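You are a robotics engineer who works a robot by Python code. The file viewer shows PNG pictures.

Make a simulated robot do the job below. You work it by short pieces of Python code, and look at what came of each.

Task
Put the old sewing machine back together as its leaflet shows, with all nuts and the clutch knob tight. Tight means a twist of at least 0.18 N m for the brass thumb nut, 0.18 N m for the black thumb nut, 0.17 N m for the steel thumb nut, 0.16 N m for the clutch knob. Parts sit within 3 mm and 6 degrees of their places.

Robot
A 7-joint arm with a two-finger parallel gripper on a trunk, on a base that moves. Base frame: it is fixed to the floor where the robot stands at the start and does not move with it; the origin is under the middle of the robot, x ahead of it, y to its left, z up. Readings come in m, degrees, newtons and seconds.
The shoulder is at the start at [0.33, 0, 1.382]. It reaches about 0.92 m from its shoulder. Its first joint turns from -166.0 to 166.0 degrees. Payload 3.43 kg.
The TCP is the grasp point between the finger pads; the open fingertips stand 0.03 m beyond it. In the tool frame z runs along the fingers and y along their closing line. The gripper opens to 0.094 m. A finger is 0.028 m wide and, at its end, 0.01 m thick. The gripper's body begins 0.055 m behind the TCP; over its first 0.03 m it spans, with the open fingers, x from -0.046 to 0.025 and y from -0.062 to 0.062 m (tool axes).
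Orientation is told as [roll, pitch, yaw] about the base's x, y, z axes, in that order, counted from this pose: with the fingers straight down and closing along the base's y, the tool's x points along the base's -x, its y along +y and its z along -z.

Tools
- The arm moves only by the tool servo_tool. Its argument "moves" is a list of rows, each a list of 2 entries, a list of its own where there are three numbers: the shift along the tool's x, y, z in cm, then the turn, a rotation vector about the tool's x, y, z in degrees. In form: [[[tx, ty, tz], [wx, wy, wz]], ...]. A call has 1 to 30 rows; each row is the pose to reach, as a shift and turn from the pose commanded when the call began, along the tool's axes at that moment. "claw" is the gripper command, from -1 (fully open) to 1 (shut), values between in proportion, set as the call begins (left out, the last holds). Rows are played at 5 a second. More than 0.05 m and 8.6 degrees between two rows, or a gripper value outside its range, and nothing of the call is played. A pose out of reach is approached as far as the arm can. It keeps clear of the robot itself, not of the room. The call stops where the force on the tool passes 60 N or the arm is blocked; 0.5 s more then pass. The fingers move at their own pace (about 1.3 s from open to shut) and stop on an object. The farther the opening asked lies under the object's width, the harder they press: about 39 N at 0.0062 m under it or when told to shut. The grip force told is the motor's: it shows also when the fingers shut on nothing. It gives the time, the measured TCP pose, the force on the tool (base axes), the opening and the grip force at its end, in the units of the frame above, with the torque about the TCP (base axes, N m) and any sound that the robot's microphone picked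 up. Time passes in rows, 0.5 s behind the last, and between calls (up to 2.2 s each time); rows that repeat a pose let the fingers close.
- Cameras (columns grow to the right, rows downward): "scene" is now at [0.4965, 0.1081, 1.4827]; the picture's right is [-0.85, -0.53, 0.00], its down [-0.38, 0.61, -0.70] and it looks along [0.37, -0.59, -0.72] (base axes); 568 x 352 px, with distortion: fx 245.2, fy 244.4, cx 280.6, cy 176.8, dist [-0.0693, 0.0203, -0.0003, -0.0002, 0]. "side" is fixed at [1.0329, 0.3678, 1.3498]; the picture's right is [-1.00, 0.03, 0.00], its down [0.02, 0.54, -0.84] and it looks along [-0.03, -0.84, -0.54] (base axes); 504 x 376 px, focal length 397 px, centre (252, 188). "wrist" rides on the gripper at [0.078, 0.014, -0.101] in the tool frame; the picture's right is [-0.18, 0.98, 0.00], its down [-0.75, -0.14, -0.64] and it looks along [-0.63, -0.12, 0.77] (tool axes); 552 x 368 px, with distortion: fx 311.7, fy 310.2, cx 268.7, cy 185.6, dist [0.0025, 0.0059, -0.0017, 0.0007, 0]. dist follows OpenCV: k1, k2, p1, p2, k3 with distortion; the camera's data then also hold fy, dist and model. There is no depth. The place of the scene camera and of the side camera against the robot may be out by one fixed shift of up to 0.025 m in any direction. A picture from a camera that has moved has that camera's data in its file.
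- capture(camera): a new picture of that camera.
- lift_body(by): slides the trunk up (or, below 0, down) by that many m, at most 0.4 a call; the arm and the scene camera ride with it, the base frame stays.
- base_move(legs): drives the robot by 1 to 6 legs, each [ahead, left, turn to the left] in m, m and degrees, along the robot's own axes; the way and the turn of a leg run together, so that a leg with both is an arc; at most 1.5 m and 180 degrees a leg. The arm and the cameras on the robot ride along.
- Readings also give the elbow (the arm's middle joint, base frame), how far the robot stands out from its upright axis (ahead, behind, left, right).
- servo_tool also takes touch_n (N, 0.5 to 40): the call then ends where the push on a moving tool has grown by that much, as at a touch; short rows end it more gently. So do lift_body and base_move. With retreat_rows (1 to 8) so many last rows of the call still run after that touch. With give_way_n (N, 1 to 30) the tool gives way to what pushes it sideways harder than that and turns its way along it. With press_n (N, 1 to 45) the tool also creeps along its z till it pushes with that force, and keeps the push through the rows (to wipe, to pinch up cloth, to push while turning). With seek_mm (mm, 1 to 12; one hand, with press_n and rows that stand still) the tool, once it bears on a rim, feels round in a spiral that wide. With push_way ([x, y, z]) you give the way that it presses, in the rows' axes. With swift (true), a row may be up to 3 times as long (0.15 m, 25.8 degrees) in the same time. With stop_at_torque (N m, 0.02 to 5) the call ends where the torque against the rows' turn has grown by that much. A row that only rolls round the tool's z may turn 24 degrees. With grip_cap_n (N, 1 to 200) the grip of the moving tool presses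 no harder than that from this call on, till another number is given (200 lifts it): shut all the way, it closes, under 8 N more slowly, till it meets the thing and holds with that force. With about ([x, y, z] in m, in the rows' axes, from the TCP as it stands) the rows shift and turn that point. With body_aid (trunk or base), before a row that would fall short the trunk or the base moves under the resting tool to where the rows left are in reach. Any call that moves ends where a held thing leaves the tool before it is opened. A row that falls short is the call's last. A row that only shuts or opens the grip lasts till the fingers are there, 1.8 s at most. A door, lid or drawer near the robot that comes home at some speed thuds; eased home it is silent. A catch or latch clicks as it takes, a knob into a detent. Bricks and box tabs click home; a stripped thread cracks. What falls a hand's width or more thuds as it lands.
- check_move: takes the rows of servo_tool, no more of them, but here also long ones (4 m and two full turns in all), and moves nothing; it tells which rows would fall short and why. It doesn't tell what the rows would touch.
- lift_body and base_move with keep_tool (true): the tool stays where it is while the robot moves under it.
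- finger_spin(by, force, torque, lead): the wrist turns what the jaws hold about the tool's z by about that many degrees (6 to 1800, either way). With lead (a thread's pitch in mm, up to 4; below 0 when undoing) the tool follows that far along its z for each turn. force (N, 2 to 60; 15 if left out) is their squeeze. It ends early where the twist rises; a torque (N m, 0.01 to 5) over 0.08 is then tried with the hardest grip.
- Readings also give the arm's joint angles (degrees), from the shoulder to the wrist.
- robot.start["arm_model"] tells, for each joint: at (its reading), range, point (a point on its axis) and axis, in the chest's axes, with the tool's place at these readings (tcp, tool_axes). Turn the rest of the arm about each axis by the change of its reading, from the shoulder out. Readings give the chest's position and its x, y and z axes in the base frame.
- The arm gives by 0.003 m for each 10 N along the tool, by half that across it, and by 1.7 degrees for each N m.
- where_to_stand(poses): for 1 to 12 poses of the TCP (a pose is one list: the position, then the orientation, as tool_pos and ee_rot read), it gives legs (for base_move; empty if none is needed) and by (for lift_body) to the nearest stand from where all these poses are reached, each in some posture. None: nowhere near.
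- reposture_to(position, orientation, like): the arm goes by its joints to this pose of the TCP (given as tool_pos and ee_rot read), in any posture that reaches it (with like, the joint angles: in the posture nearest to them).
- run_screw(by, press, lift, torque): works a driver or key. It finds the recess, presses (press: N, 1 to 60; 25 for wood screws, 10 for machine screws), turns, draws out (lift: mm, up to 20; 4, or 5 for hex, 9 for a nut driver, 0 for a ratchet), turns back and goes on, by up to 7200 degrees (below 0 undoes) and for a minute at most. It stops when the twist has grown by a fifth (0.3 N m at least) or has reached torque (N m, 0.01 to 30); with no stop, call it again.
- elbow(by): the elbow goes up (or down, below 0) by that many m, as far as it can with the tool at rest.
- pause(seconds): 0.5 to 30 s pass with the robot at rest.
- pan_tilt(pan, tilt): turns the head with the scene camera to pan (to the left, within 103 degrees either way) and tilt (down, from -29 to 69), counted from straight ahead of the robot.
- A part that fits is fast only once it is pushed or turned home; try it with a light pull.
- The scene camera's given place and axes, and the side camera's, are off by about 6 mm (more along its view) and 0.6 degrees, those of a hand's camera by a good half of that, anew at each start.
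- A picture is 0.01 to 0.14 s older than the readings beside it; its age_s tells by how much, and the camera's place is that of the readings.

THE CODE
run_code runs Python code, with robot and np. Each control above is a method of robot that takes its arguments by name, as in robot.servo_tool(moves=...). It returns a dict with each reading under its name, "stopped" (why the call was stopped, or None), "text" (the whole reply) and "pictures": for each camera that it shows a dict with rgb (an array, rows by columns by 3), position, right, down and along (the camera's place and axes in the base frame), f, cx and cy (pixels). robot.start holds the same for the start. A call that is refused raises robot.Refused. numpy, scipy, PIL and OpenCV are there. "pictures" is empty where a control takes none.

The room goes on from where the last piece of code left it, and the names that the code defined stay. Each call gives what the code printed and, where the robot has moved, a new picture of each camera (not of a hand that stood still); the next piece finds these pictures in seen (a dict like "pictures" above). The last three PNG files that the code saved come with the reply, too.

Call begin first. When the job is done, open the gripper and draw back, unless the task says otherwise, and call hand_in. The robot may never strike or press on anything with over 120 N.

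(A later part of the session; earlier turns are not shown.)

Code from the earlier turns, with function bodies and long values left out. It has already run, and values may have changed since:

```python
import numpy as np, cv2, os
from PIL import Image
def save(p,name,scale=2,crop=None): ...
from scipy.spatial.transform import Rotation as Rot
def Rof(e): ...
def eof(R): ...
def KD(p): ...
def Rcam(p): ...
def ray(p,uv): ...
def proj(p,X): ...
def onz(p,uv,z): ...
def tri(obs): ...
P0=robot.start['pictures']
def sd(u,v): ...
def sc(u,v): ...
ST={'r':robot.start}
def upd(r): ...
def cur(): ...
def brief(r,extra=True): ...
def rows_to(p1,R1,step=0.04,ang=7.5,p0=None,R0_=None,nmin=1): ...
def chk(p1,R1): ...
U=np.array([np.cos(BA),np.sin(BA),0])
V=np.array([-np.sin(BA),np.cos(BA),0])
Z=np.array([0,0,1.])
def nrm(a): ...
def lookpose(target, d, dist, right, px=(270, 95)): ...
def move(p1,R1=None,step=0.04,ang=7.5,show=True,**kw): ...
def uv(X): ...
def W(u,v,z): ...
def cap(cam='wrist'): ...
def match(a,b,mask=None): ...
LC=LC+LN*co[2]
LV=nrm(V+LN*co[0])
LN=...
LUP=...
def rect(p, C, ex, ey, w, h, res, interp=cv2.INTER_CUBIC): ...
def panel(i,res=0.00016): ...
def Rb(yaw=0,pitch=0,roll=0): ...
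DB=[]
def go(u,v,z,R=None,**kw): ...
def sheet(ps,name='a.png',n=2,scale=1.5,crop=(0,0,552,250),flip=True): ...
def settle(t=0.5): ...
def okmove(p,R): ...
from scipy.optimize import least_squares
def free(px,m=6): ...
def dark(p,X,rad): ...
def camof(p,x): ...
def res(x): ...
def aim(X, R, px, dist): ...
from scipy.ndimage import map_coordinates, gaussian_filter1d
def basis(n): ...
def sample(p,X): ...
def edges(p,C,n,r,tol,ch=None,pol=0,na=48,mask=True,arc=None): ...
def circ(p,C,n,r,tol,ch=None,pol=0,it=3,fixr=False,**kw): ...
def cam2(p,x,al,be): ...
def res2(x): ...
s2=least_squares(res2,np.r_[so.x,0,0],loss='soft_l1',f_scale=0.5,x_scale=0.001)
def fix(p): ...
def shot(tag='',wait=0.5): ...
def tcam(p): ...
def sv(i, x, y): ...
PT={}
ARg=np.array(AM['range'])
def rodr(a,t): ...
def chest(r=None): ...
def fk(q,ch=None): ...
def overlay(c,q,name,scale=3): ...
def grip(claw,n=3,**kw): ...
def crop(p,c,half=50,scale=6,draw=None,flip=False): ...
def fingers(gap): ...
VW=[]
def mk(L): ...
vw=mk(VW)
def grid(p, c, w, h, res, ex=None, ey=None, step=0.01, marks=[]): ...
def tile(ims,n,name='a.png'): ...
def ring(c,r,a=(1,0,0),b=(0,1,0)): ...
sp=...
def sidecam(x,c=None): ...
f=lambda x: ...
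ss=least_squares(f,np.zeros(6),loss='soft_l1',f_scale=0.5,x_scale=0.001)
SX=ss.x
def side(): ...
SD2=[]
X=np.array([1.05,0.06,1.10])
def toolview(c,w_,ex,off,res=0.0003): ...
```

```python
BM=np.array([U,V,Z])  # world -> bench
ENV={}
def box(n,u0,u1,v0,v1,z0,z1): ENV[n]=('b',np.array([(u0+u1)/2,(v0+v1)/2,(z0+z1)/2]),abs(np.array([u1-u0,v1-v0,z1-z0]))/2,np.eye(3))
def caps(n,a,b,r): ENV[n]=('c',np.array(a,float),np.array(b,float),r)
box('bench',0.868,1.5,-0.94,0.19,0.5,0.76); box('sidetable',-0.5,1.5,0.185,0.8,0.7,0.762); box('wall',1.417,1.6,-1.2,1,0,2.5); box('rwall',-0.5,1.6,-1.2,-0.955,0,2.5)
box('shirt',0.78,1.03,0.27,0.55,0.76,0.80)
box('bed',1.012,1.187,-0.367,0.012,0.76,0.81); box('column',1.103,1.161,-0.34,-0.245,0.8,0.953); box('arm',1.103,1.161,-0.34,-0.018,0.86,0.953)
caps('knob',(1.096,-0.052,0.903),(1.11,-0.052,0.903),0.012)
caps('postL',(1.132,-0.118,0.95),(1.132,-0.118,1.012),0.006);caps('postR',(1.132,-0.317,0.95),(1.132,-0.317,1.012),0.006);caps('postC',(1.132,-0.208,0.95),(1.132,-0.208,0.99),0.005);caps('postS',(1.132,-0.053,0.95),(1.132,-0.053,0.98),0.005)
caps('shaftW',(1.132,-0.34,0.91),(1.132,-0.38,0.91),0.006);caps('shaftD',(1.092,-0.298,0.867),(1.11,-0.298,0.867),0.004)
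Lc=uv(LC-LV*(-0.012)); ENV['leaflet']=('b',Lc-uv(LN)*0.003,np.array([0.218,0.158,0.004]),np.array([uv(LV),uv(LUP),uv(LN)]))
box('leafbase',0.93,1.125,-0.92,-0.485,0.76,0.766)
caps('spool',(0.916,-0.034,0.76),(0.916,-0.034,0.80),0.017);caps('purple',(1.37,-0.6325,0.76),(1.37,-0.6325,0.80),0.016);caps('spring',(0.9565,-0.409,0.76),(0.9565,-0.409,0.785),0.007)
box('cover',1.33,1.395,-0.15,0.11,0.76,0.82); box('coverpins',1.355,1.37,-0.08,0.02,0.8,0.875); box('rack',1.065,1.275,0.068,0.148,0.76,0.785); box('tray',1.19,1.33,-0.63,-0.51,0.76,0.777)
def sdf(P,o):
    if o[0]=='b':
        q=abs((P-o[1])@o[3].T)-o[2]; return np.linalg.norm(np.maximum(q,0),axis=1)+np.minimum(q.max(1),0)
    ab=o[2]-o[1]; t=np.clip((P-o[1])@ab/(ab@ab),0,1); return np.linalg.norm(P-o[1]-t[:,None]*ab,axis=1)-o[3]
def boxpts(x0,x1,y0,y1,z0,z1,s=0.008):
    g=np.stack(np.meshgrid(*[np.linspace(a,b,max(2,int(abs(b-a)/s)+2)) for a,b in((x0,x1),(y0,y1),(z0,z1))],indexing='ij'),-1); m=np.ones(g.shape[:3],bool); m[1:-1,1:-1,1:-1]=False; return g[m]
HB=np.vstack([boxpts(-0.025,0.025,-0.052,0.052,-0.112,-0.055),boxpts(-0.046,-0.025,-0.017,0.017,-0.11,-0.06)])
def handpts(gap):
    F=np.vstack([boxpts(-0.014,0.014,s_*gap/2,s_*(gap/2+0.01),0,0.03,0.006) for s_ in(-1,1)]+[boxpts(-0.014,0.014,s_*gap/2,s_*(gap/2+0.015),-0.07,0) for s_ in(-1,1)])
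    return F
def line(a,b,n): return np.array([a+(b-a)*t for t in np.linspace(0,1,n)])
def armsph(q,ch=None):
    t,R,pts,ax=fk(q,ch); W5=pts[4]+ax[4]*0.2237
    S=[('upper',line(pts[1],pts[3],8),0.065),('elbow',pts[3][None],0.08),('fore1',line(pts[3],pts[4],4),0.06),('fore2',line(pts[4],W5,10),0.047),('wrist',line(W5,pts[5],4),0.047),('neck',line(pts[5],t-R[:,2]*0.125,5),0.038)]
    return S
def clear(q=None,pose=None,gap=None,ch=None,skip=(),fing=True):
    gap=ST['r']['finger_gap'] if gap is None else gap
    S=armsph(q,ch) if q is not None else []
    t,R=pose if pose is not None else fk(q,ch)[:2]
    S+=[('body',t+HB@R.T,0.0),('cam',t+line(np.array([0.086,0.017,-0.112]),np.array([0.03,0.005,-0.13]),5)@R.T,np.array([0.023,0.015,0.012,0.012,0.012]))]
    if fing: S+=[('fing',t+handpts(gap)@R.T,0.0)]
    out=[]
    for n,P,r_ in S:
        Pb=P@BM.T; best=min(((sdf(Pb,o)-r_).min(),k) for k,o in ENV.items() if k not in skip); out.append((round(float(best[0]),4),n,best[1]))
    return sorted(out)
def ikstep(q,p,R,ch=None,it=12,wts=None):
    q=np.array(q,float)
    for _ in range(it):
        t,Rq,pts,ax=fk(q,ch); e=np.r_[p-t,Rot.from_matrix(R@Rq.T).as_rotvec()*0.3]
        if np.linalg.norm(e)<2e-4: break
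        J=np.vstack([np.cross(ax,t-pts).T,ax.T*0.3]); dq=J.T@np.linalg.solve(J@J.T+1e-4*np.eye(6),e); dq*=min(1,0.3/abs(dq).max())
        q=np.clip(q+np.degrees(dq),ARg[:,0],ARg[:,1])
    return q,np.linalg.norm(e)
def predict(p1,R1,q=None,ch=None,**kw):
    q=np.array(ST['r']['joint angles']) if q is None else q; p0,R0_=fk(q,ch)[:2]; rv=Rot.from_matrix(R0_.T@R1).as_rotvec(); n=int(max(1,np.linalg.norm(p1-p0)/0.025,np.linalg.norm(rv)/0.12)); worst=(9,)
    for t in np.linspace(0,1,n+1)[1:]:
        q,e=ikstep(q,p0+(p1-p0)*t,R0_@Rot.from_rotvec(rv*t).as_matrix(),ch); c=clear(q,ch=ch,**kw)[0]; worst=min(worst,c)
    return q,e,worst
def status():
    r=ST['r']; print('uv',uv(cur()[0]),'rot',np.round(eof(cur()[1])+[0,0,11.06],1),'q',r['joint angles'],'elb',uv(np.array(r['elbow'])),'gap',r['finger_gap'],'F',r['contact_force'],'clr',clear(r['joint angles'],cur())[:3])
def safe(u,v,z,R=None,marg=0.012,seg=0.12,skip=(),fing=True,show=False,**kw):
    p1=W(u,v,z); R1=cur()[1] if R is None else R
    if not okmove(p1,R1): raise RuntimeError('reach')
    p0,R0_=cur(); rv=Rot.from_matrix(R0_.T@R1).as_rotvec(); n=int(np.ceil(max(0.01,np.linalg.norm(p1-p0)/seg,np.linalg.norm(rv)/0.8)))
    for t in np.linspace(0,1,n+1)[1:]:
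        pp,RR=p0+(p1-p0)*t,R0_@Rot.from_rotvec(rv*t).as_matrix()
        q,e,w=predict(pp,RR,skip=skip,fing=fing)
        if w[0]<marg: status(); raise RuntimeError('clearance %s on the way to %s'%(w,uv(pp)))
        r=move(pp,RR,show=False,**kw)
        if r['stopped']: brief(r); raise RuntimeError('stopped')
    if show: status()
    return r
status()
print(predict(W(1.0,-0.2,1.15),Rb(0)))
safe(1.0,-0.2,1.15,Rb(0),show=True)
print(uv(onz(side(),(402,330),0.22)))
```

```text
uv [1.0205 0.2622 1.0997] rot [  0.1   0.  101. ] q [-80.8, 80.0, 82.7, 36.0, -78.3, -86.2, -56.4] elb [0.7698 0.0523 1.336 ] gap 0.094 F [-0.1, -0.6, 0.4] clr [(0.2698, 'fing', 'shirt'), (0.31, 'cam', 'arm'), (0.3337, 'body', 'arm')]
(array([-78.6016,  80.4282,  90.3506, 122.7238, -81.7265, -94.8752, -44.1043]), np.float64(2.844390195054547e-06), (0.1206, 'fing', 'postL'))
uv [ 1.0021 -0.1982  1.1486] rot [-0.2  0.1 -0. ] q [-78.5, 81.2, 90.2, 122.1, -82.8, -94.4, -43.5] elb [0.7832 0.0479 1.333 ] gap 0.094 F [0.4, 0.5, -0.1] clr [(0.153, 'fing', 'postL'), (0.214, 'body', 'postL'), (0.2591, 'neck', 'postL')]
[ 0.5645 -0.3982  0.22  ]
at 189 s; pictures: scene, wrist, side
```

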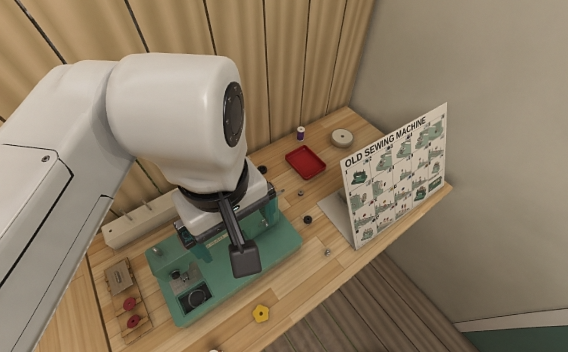

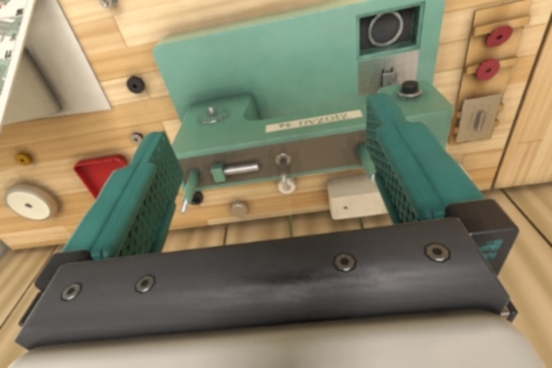

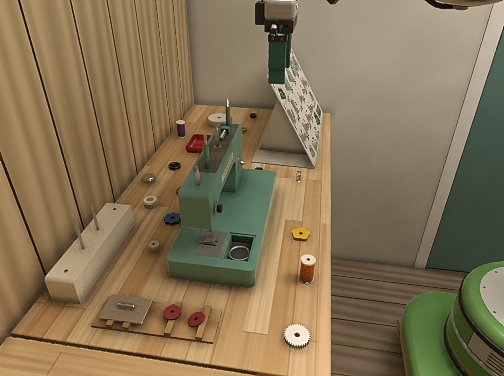

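```python
r=upd(robot.base_move(legs=[[0.17,-0.02,0.5]])); print(r['stopped'],r['robot x, y, heading'],uv(np.array(r['chest position']))); status()
VB=[]
for (u,v,z,y,pt) in [(1.2,-0.32,1.12,0,0),(1.22,-0.45,1.08,0,0),(1.25,-0.5,1.08,-60,0),(1.22,-0.52,1.08,-110,0),(1.18,-0.5,1.1,-170,0)]:
    safe(u,v,z,Rb(y,pt),show=True); VB.append(shot('back'))
sheet(VB)
```

```text
None [0.4405, -0.4147, -11.1] [ 0.8436 -0.3216  1.3889]
uv [ 1.1742 -0.2138  1.1483] rot [-0.4  0.2  0.5] q [-78.6, 81.2, 90.1, 122.1, -82.8, -94.4, -43.5] elb [0.9528 0.0312 1.3309] gap 0.094 F [0.0, -0.7, 0.0] clr [(0.1103, 'fing', 'postL'), (0.153, 'fore2', 'wall'), (0.153, 'wrist', 'wall')]
uv [ 1.1997 -0.3213  1.1197] rot [ 0.  -0.1 -0. ] q [-60.4, 77.5, 92.1, 119.9, -78.0, -94.3, -59.0] elb [ 1.0556 -0.0223  1.3105] gap 0.094 F [-0.2, 0.6, 0.6] clr [(0.0977, 'fing', 'postR'), (0.1163, 'fore2', 'wall'), (0.1163, 'wrist', 'wall')]
uv [ 1.2222 -0.4498  1.0811] rot [ 0.1 -0.1  0.1] q [-38.5, 73.0, 92.8, 110.2, -73.0, -93.3, -71.5] elb [ 1.1457 -0.128   1.2806] gap 0.094 F [0.5, 0.1, 0.5] clr [(0.0885, 'fore2', 'wall'), (0.0885, 'wrist', 'wall'), (0.1084, 'fing', 'postR')]
uv [ 1.2489 -0.4999  1.0804] rot [ -0.   -0.1 -59.8] q [-29.0, 77.5, 94.6, 101.0, -76.9, -87.9, -12.7] elb [ 1.1774 -0.1806  1.3066] gap 0.094 F [-0.5, 0.3, -0.5] clr [(0.0585, 'fore2', 'wall'), (0.0585, 'wrist', 'wall'), (0.1075, 'fing', 'wall')]
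uv [ 1.2207 -0.5209  1.0811] rot [  -0.2    0.  -109.8] q [-26.0, 80.5, 97.6, 104.4, -79.0, -85.2, 30.6] elb [ 1.1886 -0.1951  1.3233] gap 0.094 F [0.5, 0.4, 0.3] clr [(0.0859, 'fore2', 'wall'), (0.0859, 'wrist', 'wall'), (0.0896, 'fing', 'leaflet')]
uv [ 1.1809 -0.4999  1.101 ] rot [  0.1  -0.1 189.9] q [-29.1, 85.2, 99.9, 114.1, -81.5, -82.9, 84.3] elb [ 1.1832 -0.1725  1.3524] gap 0.094 F [0.5, 0.2, -0.5] clr [(0.0958, 'fing', 'leaflet'), (0.1253, 'cam', 'wall'), (0.1254, 'fore2', 'wall')]
at 204 s; pictures: scene, wrist, side, a.png
```

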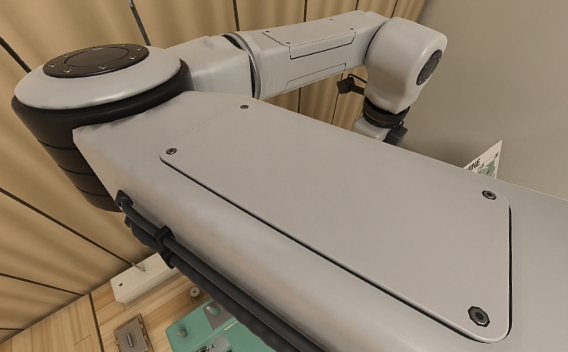

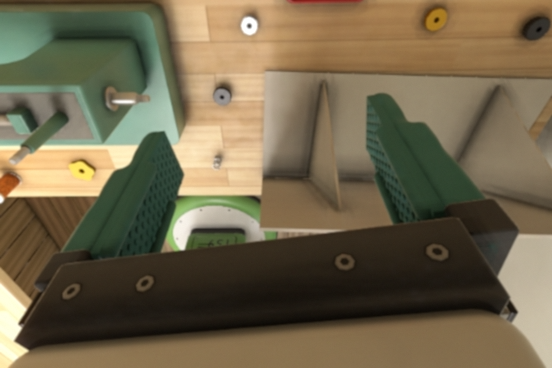

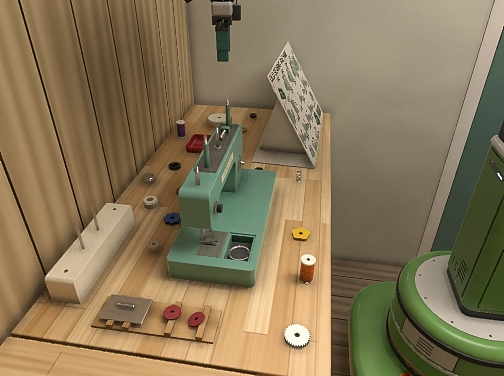

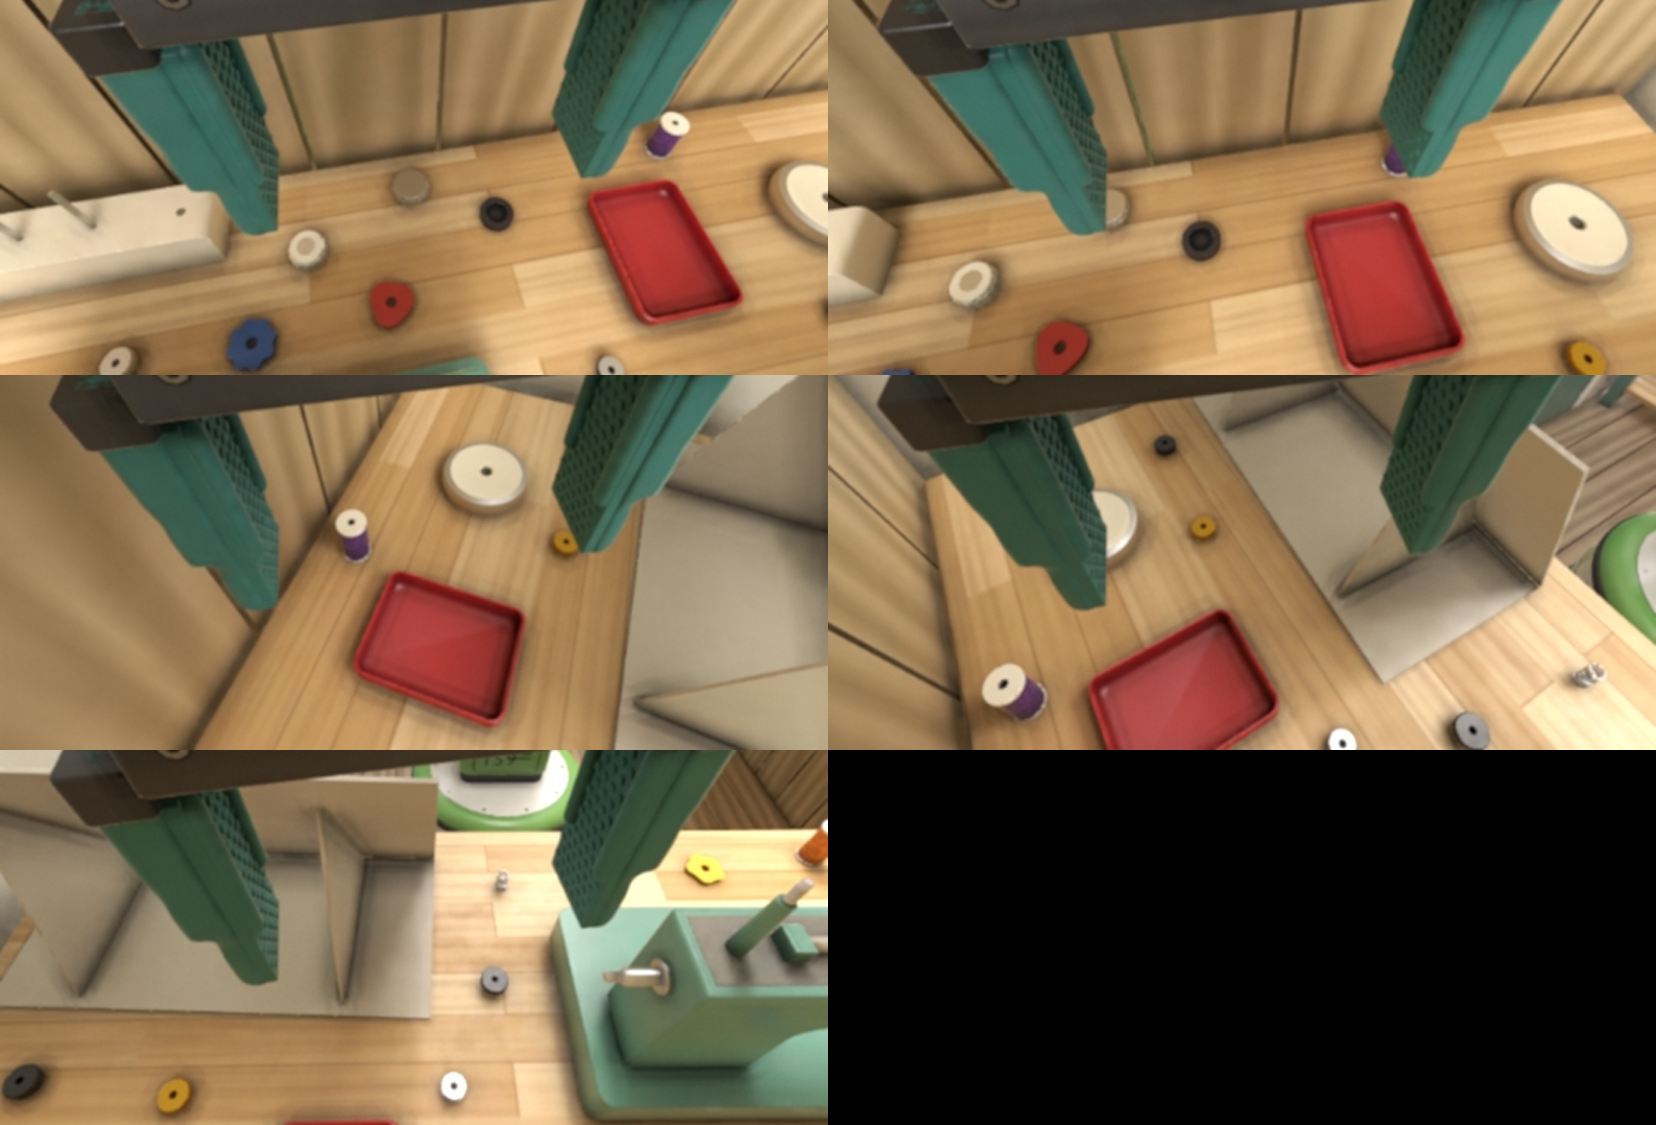

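```python
vb=mk(VB)
for k,l in {'gusset1 foot':[(2,637,702),(3,1340,595),(4,343,1002)],'gusset2 foot':[(3,1226,430),(4,80,995)],'base corner':[(3,1385,681),(4,430,1017)],'bobbin':[(0,611,370),(3,1343,743),(4,454,1086)],'black1':[(3,1472,730),(4,494,979)],'brass':[(1,1587,358),(2,566,541),(3,1203,526),(4,173,1095)],'black2':[(3,1165,444),(4,19,1081)],'wheel':[(1,1577,223),(2,486,471)],'purple':[(0,675,123),(2,351,522),(3,1003,684)],'redcam':[(0,391,301),(1,1060,347)],'tray1':[(0,742,300),(1,1463,345),(2,526,613),(3,1224,611)],'tray2':[(0,588,188),(1,1306,214),(2,353,667)],'leafTL':[(3,1589,467)]}.items():
    if len(l)<2: continue
    X,e=tri([vb(*a) for a in l]); print(k,uv(X),np.round(e,1),PT.get(k)); PT[k+'_2']=uv(X)
o,d=ray(*vb(4,318,810)); t=(PT['gusset1 foot_2'][1]-o@V)/(d@V); print('gusset top',uv(o+d*t))
t=((LC-LN*0.004-o)@LN)/(d@LN); print('gusset top',uv(o+d*t))
o,d=ray(*sidecam(SX) and (sidecam(SX),sd(836,300)[1])); t=(PT['gusset1 foot_2'][1]-o@V)/(d@V); print('gusset top side',uv(o+d*t))
for n,px in [('TL',(801,230)),('TR',(864,124)),('BL',(944,503)),('BR',(968,338))]:
    o,d=ray(sidecam(SX),sd(*px)[1]); t=((LC-o)@LN)/(d@LN); print(n,uv(o+d*t))
for n,a in [('TL',(1,1124,268)),('TR',(2,790,550))]:
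    o,d=ray(*sv(*a)); t=((LC-o)@LN)/(d@LN); print(n,uv(o+d*t))
print('blue',uv(onz(*vb(0,251,343),0.7675)),'steel',uv(onz(*vb(0,115,363),0.772)))
print('wall',uv(onz(*vb(0,440,150),0.76)),uv(onz(*vb(2,325,512),0.76)))
```

```text
gusset1 foot [ 1.0934 -0.5738  0.7727] [0.5 0.6 0.5] None
gusset2 foot [ 1.0756 -0.8339  0.7546] [0.6 1. ] None
base corner [ 1.1089 -0.493   0.7752] [0.6 0.5] None
bobbin [ 1.1657 -0.4744  0.7726] [0.1 0.7 0.6] [ 1.165  -0.4753  0.7708]
black1 [ 1.075  -0.4315  0.7783] [0.1 0.1] [ 1.0729 -0.4323  0.7699]
brass [ 1.1702 -0.7051  0.7743] [0.3 0.3 0.1 0.4] [ 1.1701 -0.709   0.7696]
black2 [ 1.1519 -0.8524  0.7523] [0.3 0.5] [ 1.1601 -0.8388  0.769 ]
wheel [ 1.2686 -0.7602  0.7832] [0.1 0.1] [ 1.2687 -0.7622  0.7822]
purple [ 1.3685 -0.6305  0.8141] [0.1 0.1 0.2] [ 1.3697 -0.6325  0.8108]
redcam [ 1.2556 -0.3004  0.7659] [0.3 0.4] [ 1.2541 -0.3012  0.7669]
tray1 [ 1.1947 -0.6115  0.7817] [0.3 0.3 1.7 1.2] None
tray2 [ 1.3175 -0.5161  0.7941] [2.1 0.8 1.7] None
gusset top [ 1.0293 -0.5738  0.9641]
gusset top [ 1.0381 -0.5711  0.9733]
gusset top side [ 1.04   -0.5738  0.9314]
TL [ 1.0659 -0.4863  1.0248]
TR [ 1.051  -0.9343  1.0205]
BL [ 0.9154 -0.4827  0.7668]
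BR [ 0.8999 -0.9353  0.7617]
TL [ 1.0657 -0.492   1.0248]
TR [ 1.0498 -0.9194  1.0177]
blue [ 1.2437 -0.1754  0.7675] steel [ 1.2487 -0.0657  0.772 ]
wall [ 1.4146 -0.3806  0.76  ] [ 1.4221 -0.6633  0.76  ]
at 204 s; pictures: none, as the robot has not moved
```

```python
ENV['leaflet']=('b',uv(LC)+np.array([-0.001,0.0,-0.003])-uv(LN)*0.003,np.array([0.225,0.152,0.005]),np.array([uv(LV),uv(LUP),uv(LN)]))
print(ENV['leaflet'][1]+ENV['leaflet'][2][0]*uv(LV)+0.152*uv(LUP))
for i,(u_,v_) in enumerate([(1.105,-0.574),(1.095,-0.83)]): caps('gus%d'%i,(u_,v_,0.763),(u_-0.067,v_,0.972),0.004)
box('tray',1.19,1.325,-0.615,-0.51,0.76,0.78)
safe(1.2,-0.45,1.1,Rb(-90)); safe(1.22,-0.43,1.08,Rb(0,-14),show=True)
VC=[]
for (u,v,z,y,pt) in [(1.26,-0.43,0.96,0,-14),(1.29,-0.44,0.86,0,-14),(1.31,-0.42,0.86,-45,-14)]:
    safe(u,v,z,Rb(y,pt) if y==0 else Rb(0,pt)@Rot.from_rotvec([0,0,np.radians(-y)]).as_matrix(),show=True); VC.append(shot('case'))
tile([grid(p,(1.322,-0.421,0.769),0.06,0.06,0.00012) for p in VC],3)
```

```text
[ 1.0687 -0.4832  1.0222]
uv [ 1.2201 -0.4305  1.0808] rot [ -0.  -13.9  -0.1] q [-44.7, 69.5, 92.8, 121.7, -57.5, -94.7, -74.4] elb [ 1.1163 -0.1009  1.2602] gap 0.094 F [0.1, 0.2, 0.4] clr [(0.0999, 'fing', 'postR'), (0.1349, 'body', 'postR'), (0.1404, 'fore2', 'wall')]
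uv [ 1.2585 -0.4316  0.961 ] rot [  0.1 -13.9   0.3] q [-44.3, 61.7, 101.8, 106.0, -46.9, -81.9, -66.6] elb [ 1.0988 -0.1213  1.2065] gap 0.094 F [-0.1, -0.6, -0.4] clr [(0.0773, 'cam', 'postR'), (0.0875, 'fing', 'arm'), (0.0907, 'body', 'column')]
uv [ 1.2896 -0.4387  0.8575] rot [  0.1 -13.9   0.3] q [-39.3, 55.1, 104.7, 87.4, -42.2, -69.3, -60.8] elb [ 1.098  -0.1605  1.1674] gap 0.094 F [-0.6, 0.2, 0.1] clr [(0.0437, 'cam', 'shaftW'), (0.0472, 'fing', 'tray'), (0.0755, 'fore2', 'wall')]
uv [ 1.3109 -0.4199  0.8618] rot [ 10.  -10.2 -45.9] q [-35.1, 65.4, 113.2, 83.5, -52.2, -59.1, -19.6] elb [ 1.1325 -0.1573  1.2215] gap 0.094 F [0.2, 0.8, -0.6] clr [(0.05, 'fing', 'wall'), (0.0526, 'cam', 'arm'), (0.0531, 'fore2', 'wall')]
at 217 s; pictures: scene, wrist, side, a.png
```

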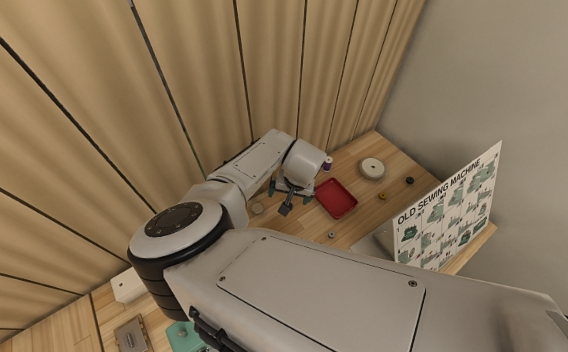

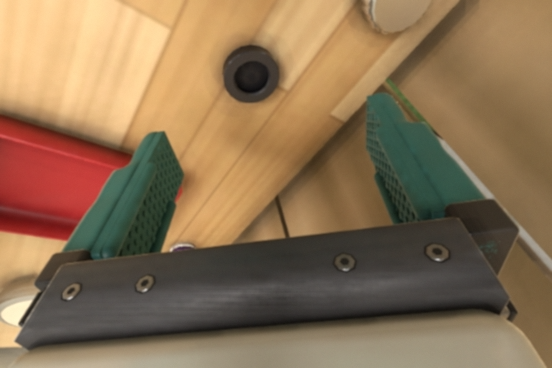

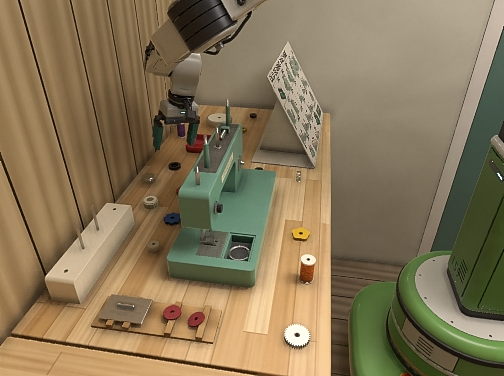

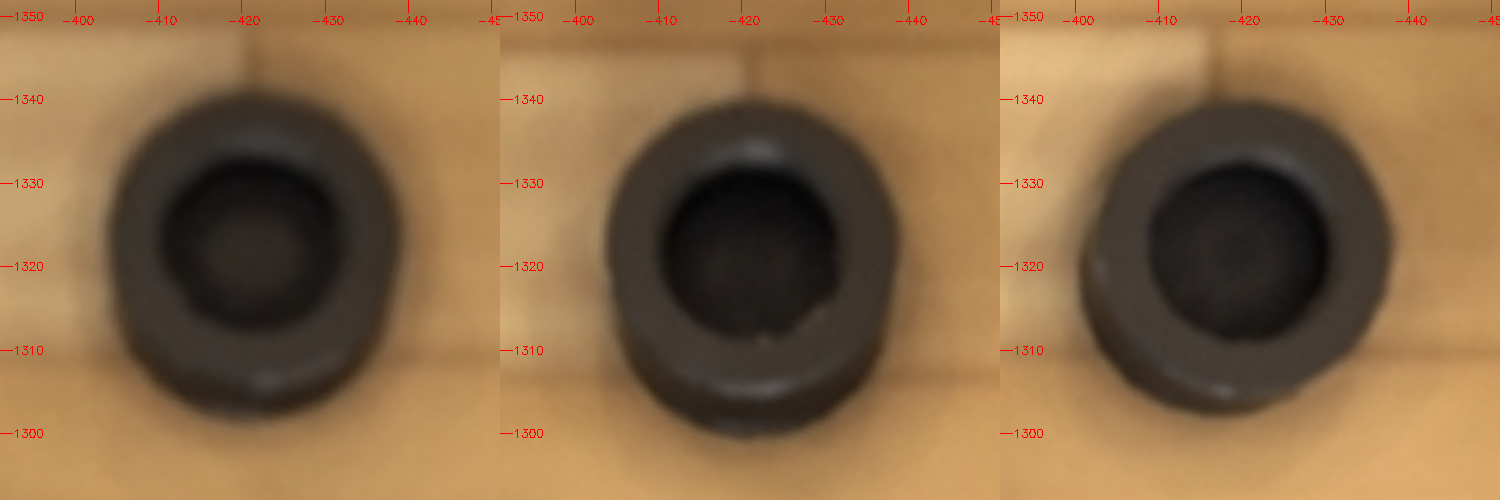

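```python
from scipy.spatial import ConvexHull
def handmask(gap):
    m=np.zeros((368,552),np.uint8); q=tcam(DB[0])
    cv2.fillPoly(m,[np.array([(0,368),(18,340),(58,262),(458,214),(512,295),(552,368)])],1)
    for s_ in(-1,1):
        for (ya,yb,za,zb) in [(gap/2-0.0005,gap/2+0.0105,-0.005,0.0305),(gap/2-0.002,gap/2+0.016,-0.06,0.008),(gap/2,gap/2+0.02,-0.06,-0.04)]:
            P=np.array([[x,s_*y,z] for x in(-0.015,0.015) for y in(ya,yb) for z in(za,zb)]); px=proj(q,P); cv2.fillConvexPoly(m,np.round(px[ConvexHull(px).vertices]).astype(np.int32),1)
    return cv2.dilate(m,np.ones((3,3),np.uint8))
def hull_of(p,P):
    px=proj(p,P); return px[ConvexHull(px).vertices]
def cylpts(c,n,prof,na=72):
    n=nrm(n); a=nrm(np.cross(n,[0.3,0.9,0.1]) if abs(n@nrm([0.3,0.9,0.1]))<0.9 else np.cross(n,Z)); b=np.cross(n,a); th=np.arange(na)*2*np.pi/na; D=np.cos(th)[:,None]*a+np.sin(th)[:,None]*b
    return np.vstack([c+n*h+D*r for r,h in prof])
def hull_dist(H,Q):
    E=np.roll(H,-1,0)-H; N=np.c_[E[:,1],-E[:,0]]; N/=np.linalg.norm(N,axis=1)[:,None]+1e-12
    return ((Q[:,None,:]-H[None])*N[None]).sum(2).max(1)
def hull_edges(p,H,tol,ch,pol,m,sp=1.5):
    Hc=np.vstack([H,H[:1]]); L=np.r_[0,np.cumsum(np.linalg.norm(np.diff(Hc,axis=0),axis=1))]; s_=np.arange(0,L[-1],sp); Q=np.c_[np.interp(s_,L,Hc[:,0]),np.interp(s_,L,Hc[:,1])]
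    T=np.roll(Q,-1,0)-np.roll(Q,1,0); N=np.c_[T[:,1],-T[:,0]]; N/=np.linalg.norm(N,axis=1)[:,None]
    ds=np.arange(-tol-0.5,tol+0.51,0.25); X=Q[:,None]+N[:,None]*ds[None,:,None]; im=p['rgb'].astype('f4')
    I=np.stack([map_coordinates(im[...,c],[X[...,1],X[...,0]],order=3,mode='nearest') for c in range(3)],-1)
    if ch is None: g=np.linalg.norm(np.gradient(gaussian_filter1d(I,2,axis=1),axis=1),axis=2)
    else:
        g=np.gradient(gaussian_filter1d(I@np.array(ch,float),2,axis=1),axis=1); g=g*pol if pol else abs(g)
    out=[];h,w=im.shape[:2]
    for i in range(len(Q)):
        j=g[i,1:-1].argmax()+1
        if j in(1,len(ds)-2) or g[i,j]<0.6: continue
        den=g[i,j-1]-2*g[i,j]+g[i,j+1]; dj=0.5*(g[i,j-1]-g[i,j+1])/den if den<0 else 0; e=Q[i]+N[i]*(ds[j]+dj*0.25)
        ok=True
        for pt in (e,Q[i]):
            x,y=int(round(pt[0])),int(round(pt[1]))
            if not(2<=x<w-2 and 2<=y<h-2) or (m is not None and m[y,x]): ok=False
        if ok: out.append(e)
    return np.array(out).reshape(-1,2)
def silfit(views,model,x0,sig=None,ch=None,pol=0,tols=(5,3,2,1.5),name='a.png',sel=None,half=45,extra=None):
    # model(x): points of a convex body, in the views' frame; x in m (and rad); sig: prior widths
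    x0=np.array(x0,float); x=x0.copy(); ms=[handmask(p['gap']) if 'gap' in p else None for p in views]; sig=np.full(len(x),0.05) if sig is None else np.array(sig)
    for tol in tols:
        Es=[hull_edges(p,hull_of(p,model(x)),tol,ch,pol,m) for p,m in zip(views,ms)]
        if sel: Es=[E[sel(p,E)] for p,E in zip(views,Es)]
        f=lambda y:np.concatenate([hull_dist(hull_of(p,model(y/1000)),E) for p,E in zip(views,Es) if len(E)]+[(y/1000-x0)/sig])
        s_=least_squares(f,x*1000,loss='soft_l1',f_scale=0.3,diff_step=None,x_scale=1.0); x=s_.x/1000
    print('fit',x,'med px',round(float(np.median(abs(s_.fun))),2),[len(E) for E in Es])
    if name:
        ims=[]
        for p,E in zip(views,Es):
            H=hull_of(p,model(x)); c=H.mean(0); sc_=max(1,int(500/(2*half))); im=np.ascontiguousarray(crop(p,c,half,sc_,extra(x) if extra else None)); o=np.round(c-half)-0.5
            cv2.polylines(im,[np.round(((H-o)*sc_-0.5)*16).astype(np.int32)],True,(0,0,255),1,cv2.LINE_AA,4)
            for e in E: cv2.circle(im,tuple(int(round(a)) for a in (e-o)*sc_-0.5),1,(255,0,0),-1)
            ims.append(im[::-1,::-1] if 'gap' in p else im)
        tile(ims,min(3,len(ims)),name)
    return x
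xc=silfit(VC,lambda x:cylpts(W(x[0],x[1],0.76),Z,[(x[2],0),(x[2],x[3])]),[1.322,-0.421,0.0175,0.01])
def claw(g): return float(np.clip(1-2*g/0.094,-1,1))
def tcp_for(X,R,off): return np.array(X)-R@np.array(off)
def precise(p,R,n=2,tol=0.0005,**kw):
    r=move(p,R,show=False,step=0.02,**kw)
    for i in range(n):
        if r['stopped']: brief(r); return None
        w=shot('p'); e=p-w['T']; ea=Rot.from_matrix(w['R'].T@R).as_rotvec()
        if np.linalg.norm(e)<tol and np.linalg.norm(ea)<0.004: return w
        r=upd(robot.servo_tool(moves=[[list(w['R'].T@e*100),list(np.degrees(ea))]]*2,**{k:v for k,v in kw.items() if k=='touch_n'}))
    w=shot('p'); print('left',BM@(p-w['T'])*1000,np.degrees(Rot.from_matrix(w['R'].T@R).as_rotvec())); return w
RL=Rb(0,-16); lean=np.radians(16)
# finger's lowest corner 2.5 mm over the bench, 9 mm in front of the case's centre
corner=W(xc[0]-0.009,xc[1],0.7625); PG=tcp_for(corner,RL,[0.014,0,0.03]); print(uv(PG))
safe(*uv(PG+Z*0.03),RL,claw=claw(0.052),show=True); w=precise(PG+Z*0.015,RL)
```

```text
fit [ 1.3232 -0.4211  0.018   0.0076] med px 0.37 [83, 112, 121]
[ 1.3194 -0.4211  0.7952]
uv [ 1.3191 -0.422   0.8255] rot [  0.4 -16.   -0.3] q [-38.0, 53.5, 104.3, 78.4, -41.0, -62.4, -56.1] elb [ 1.0947 -0.1679  1.161 ] gap 0.0525 F [0.2, 0.3, 0.1] clr [(0.0326, 'fing', 'bench'), (0.0487, 'cam', 'shaftW'), (0.0571, 'fore2', 'wall')]
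left [0.548  0.3449 1.5922] [0.1789 0.3986 0.1145]
at 222 s; pictures: scene, wrist, side, a.png
```

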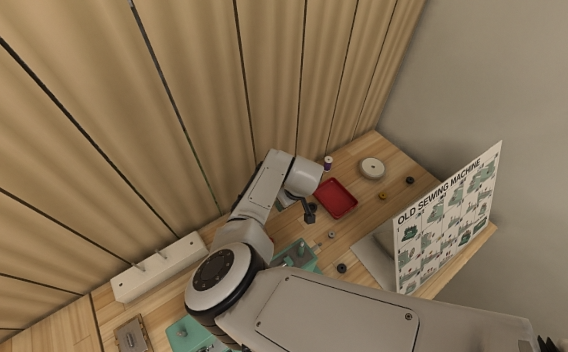

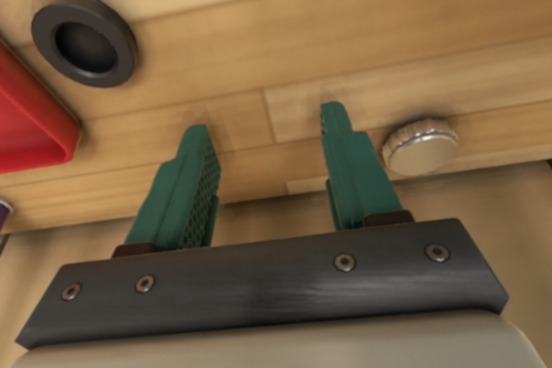

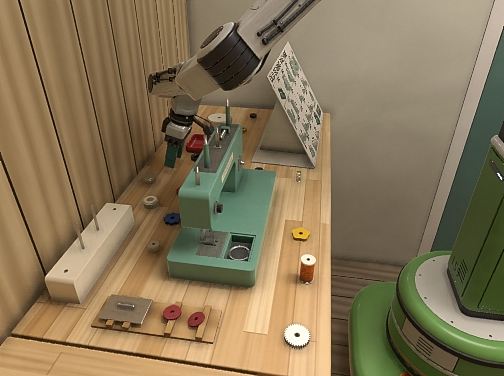

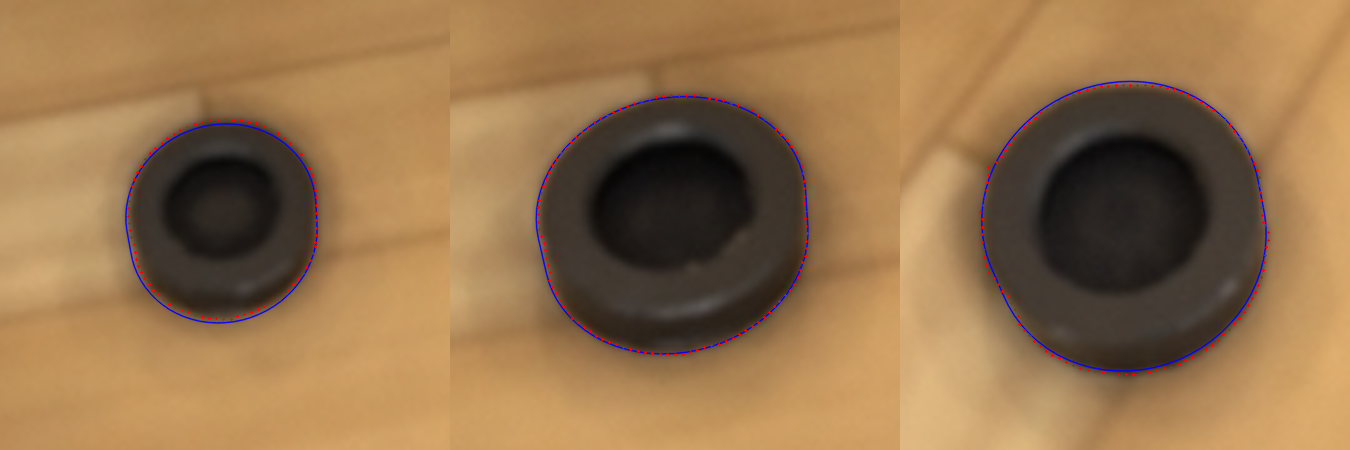

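```python
status()
for p in DB[-4:]: print(p['tag'],uv(p['T']),uv(p['tp']),eof(p['R']),p['gap'],proj(p,W(1.323,-0.421,0.768)))
sheet(DB[-4:],flip=False)
print(uv(onz(DB[-1],(85,47),0.769)),uv(onz(DB[-1],(422,153),0.772)))
```

```text
uv [ 1.3183 -0.4215  0.8084] rot [  0.  -16.3   0.2] q [-37.4, 51.9, 104.1, 75.9, -39.7, -60.5, -55.9] elb [ 1.0936 -0.176   1.1517] gap 0.0525 F [-0.3, 0.0, -0.3] clr [(0.0157, 'fing', 'bench'), (0.0496, 'cam', 'shaftW'), (0.0512, 'fore1', 'postC')]
case [ 1.3111 -0.4193  0.8621] [ 1.3111 -0.4199  0.862 ] [  9.8178 -10.1645 -56.9757] 0.094 [251.5799  78.815 ]
p [ 1.3196 -0.4183  0.8097] [ 1.3191 -0.4187  0.809 ] [ -0.3162 -16.12   -10.7729] 0.0525 [258.3748 113.9773]
p [ 1.3204 -0.4215  0.8109] [ 1.3199 -0.422   0.8099] [ -0.0068 -15.7055 -11.3888] 0.0525 [263.9795 110.5473]
p [ 1.3188 -0.4214  0.8086] [ 1.3183 -0.4215  0.8084] [  0.1458 -16.3987 -10.9413] 0.0525 [264.1295 115.3502]
[ 1.2721 -0.482   0.769 ] [ 1.3685 -0.3367  0.772 ]
at 222 s; pictures: a.png
```

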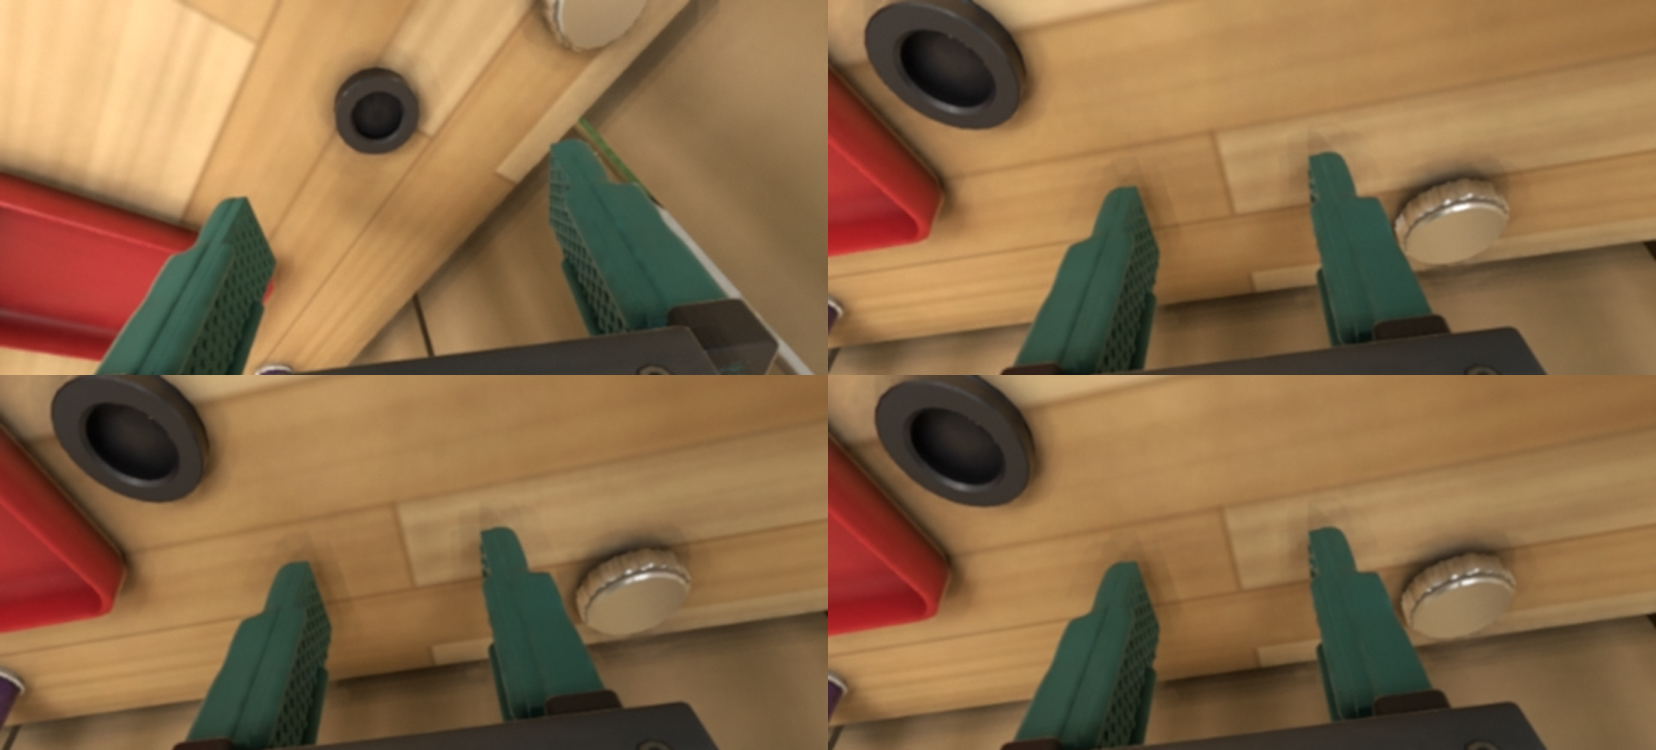

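```python
def Rl(yaw,lean=0): return Rb(yaw)@Rot.from_rotvec([0,-np.radians(lean),0]).as_matrix()
print(eof(Rl(0,16)))
safe(1.30,-0.43,0.87,RL)
RL2=Rl(-90,16)
safe(1.275,-0.45,0.86,RL2,show=True); VC=[shot('case')]
safe(1.272,-0.475,0.83,RL2,show=True); VC.append(shot('case'))
xc=silfit(VC,lambda x:cylpts(W(x[0],x[1],0.76),Z,[(x[2],0),(x[2],x[3])]),[1.272,-0.482,0.018,0.008],tols=(8,4,2,1.5),half=60)
```

```text
[  0.   -16.   -11.06]
uv [ 1.2753 -0.4506  0.8611] rot [  0.2 -16.  -90.1] q [-37.1, 66.0, 118.1, 78.9, -81.2, -47.4, 44.0] elb [ 1.131  -0.1479  1.2236] gap 0.0525 F [-0.1, -0.7, -0.7] clr [(0.0493, 'fore2', 'wall'), (0.0493, 'wrist', 'wall'), (0.0675, 'fing', 'tray')]
uv [ 1.2694 -0.4762  0.8284] rot [  0.2 -16.2 -90. ] q [-32.9, 61.7, 117.4, 73.4, -79.5, -45.9, 43.9] elb [ 1.128  -0.1799  1.1993] gap 0.0525 F [-0.7, 0.4, 0.0] clr [(0.0263, 'fing', 'tray'), (0.0541, 'fore2', 'wall'), (0.0541, 'wrist', 'wall')]
fit [ 1.2735 -0.4856  0.0181  0.0078] med px 0.38 [111, 137]
at 228 s; pictures: scene, wrist, side, a.png
```

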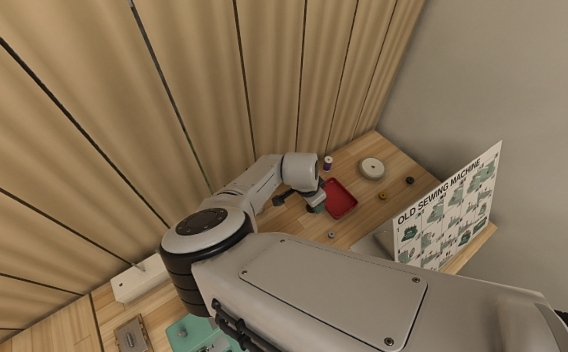

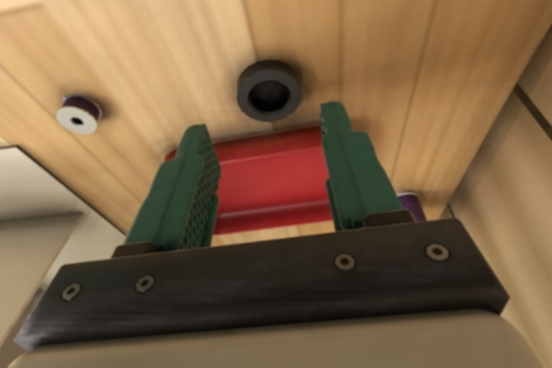

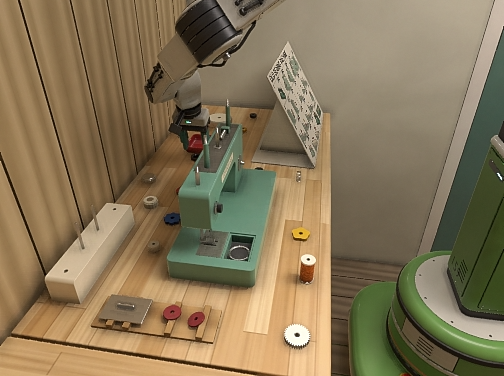

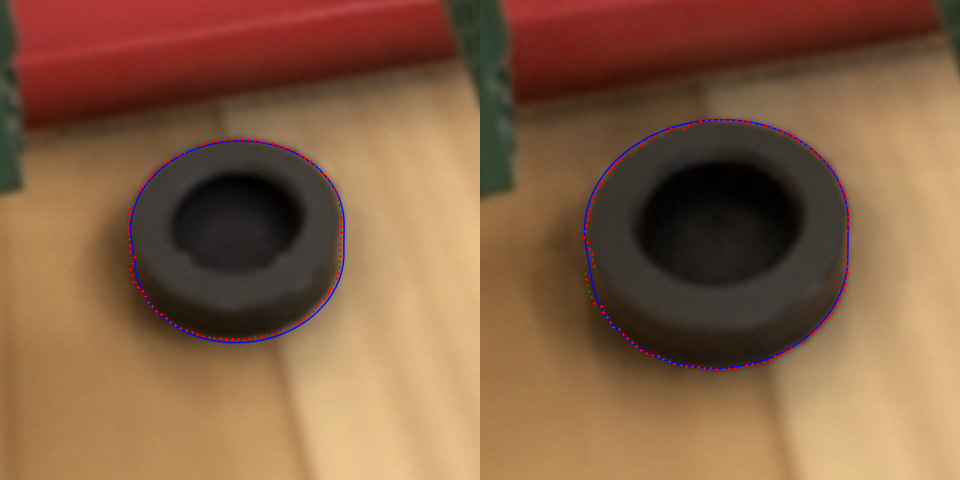

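```python
def down_to(p,R,touch=3,step=0.004,**kw):
    # straight to p from the best estimate of the pose, stopping at a touch
    w=DB[-1]; assert np.allclose(w['tp'],cur()[0],atol=3e-4)
    e=w['R'].T@(np.array(p)-w['T']); ea=np.degrees(Rot.from_matrix(w['R'].T@R).as_rotvec()); n=int(min(28,max(1,np.ceil(np.linalg.norm(e)/step))))
    lat=np.array([e[0],e[1],0])
    rows=[[list(e*100*(i/n)),list(ea*min(1,2*i/n))] for i in range(1,n+1)]; rows.append(rows[-1])
    return upd(robot.servo_tool(moves=rows,touch_n=touch,**kw))
corner=W(xc[0],xc[1]+0.008,0.7618); PG=tcp_for(corner,RL2,[0.014,0,0.03]); print(uv(PG))
r=down_to(PG+Z*0.014,RL2,step=0.008); w=shot('p')
x1=silfit([w],lambda x:cylpts(W(x[0],x[1],0.76),Z,[(0.018,0),(0.018,0.008)]),xc[:2],half=70,name=None)
corner=W(x1[0],x1[1]+0.008,0.7618); PG=tcp_for(corner,RL2,[0.014,0,0.03])
assert np.linalg.norm(x1-xc[:2])<0.003
r=down_to(PG,RL2); brief(r,0); w=shot('p'); print('corner',uv(w['T']+w['R']@[0.014,0,0.03]))
```

```text
[ 1.2735 -0.4828  0.7945]
fit [ 1.2738 -0.4856] med px 0.16 [147]
t 230.9 pos [1.158, -0.7177, 0.7956] rot [-0.2, -15.9, -101.1] F [-0.7, 0.8, 0.0] M [-0.02, 0.0, -0.02] gap 0.0525 grip 0.1 stop None
corner [ 1.274  -0.4764  0.7631]
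at 231 s; pictures: scene, wrist, side
```

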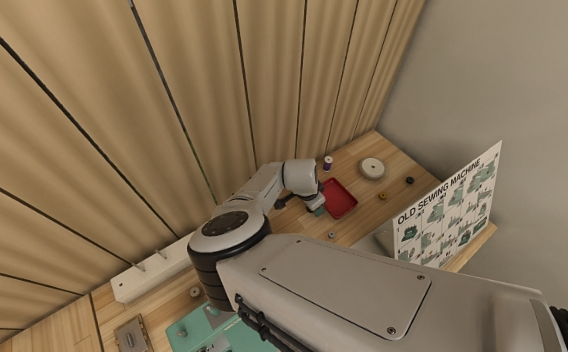

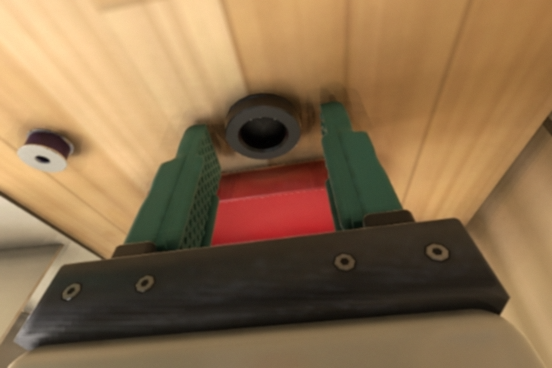

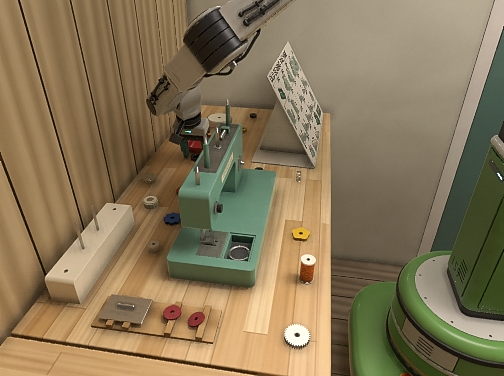

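```python
def nudge(d,touch=None,n=2,**kw):
    R=cur()[1]; e=R.T@W(*d); rows=[[list(e*100*min(1,i/max(1,n-1))),[0,0,0]] for i in range(1,n+1)]
    if touch: kw['touch_n']=touch
    return upd(robot.servo_tool(moves=rows,**kw))
r=nudge((0,-0.0005,-0.0012),touch=2); brief(r,0)
r=grip(1,n=6,grip_cap_n=15); brief(r); wg=shot('grip'); print('corner',uv(wg['T']+wg['R']@[0.014,0,0.03]))
r=nudge((0,0.005,0.03),n=6); brief(r); wh=shot('held')
tile([crop(wg,(262,130),60,6,flip=True),crop(wh,(262,130),60,6,flip=True)],2)
```

```text
t 232.0 pos [1.1577, -0.719, 0.7944] rot [-0.2, -15.8, -101.0] F [-0.7, 0.0, -0.6] M [0.0, 0.01, -0.01] gap 0.0525 grip 0.0 stop None
t 234.4 pos [1.1576, -0.7192, 0.7942] rot [0.0, -16.2, -101.1] F [0.9, 0.1, 0.8] M [0.01, 0.02, 0.01] gap 0.0349 grip 14.2 stop None
   q [-29.7, 58.0, 117.1, 65.6, -81.5, -43.5, 48.6] elbow [1.0657, -0.4116, 1.1757]
   | mean force: [-0.01, 0.0, 0.56]
   | joints allow a turn about the tool's z of: [120.0, -240.0]
corner [ 1.2746 -0.4779  0.7615]
t 236.2 pos [1.1589, -0.7144, 0.8232] rot [0.1, -16.2, -101.1] F [-0.1, -0.7, -0.8] M [-0.01, 0.0, -0.02] gap 0.0349 grip 14.4 stop None
   q [-32.1, 61.2, 117.1, 71.7, -80.2, -45.7, 45.1] elbow [1.0753, -0.3921, 1.197]
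   | joints allow a turn about the tool's z of: [120.0, -240.0]
at 237 s; pictures: scene, wrist, side, a.png
```

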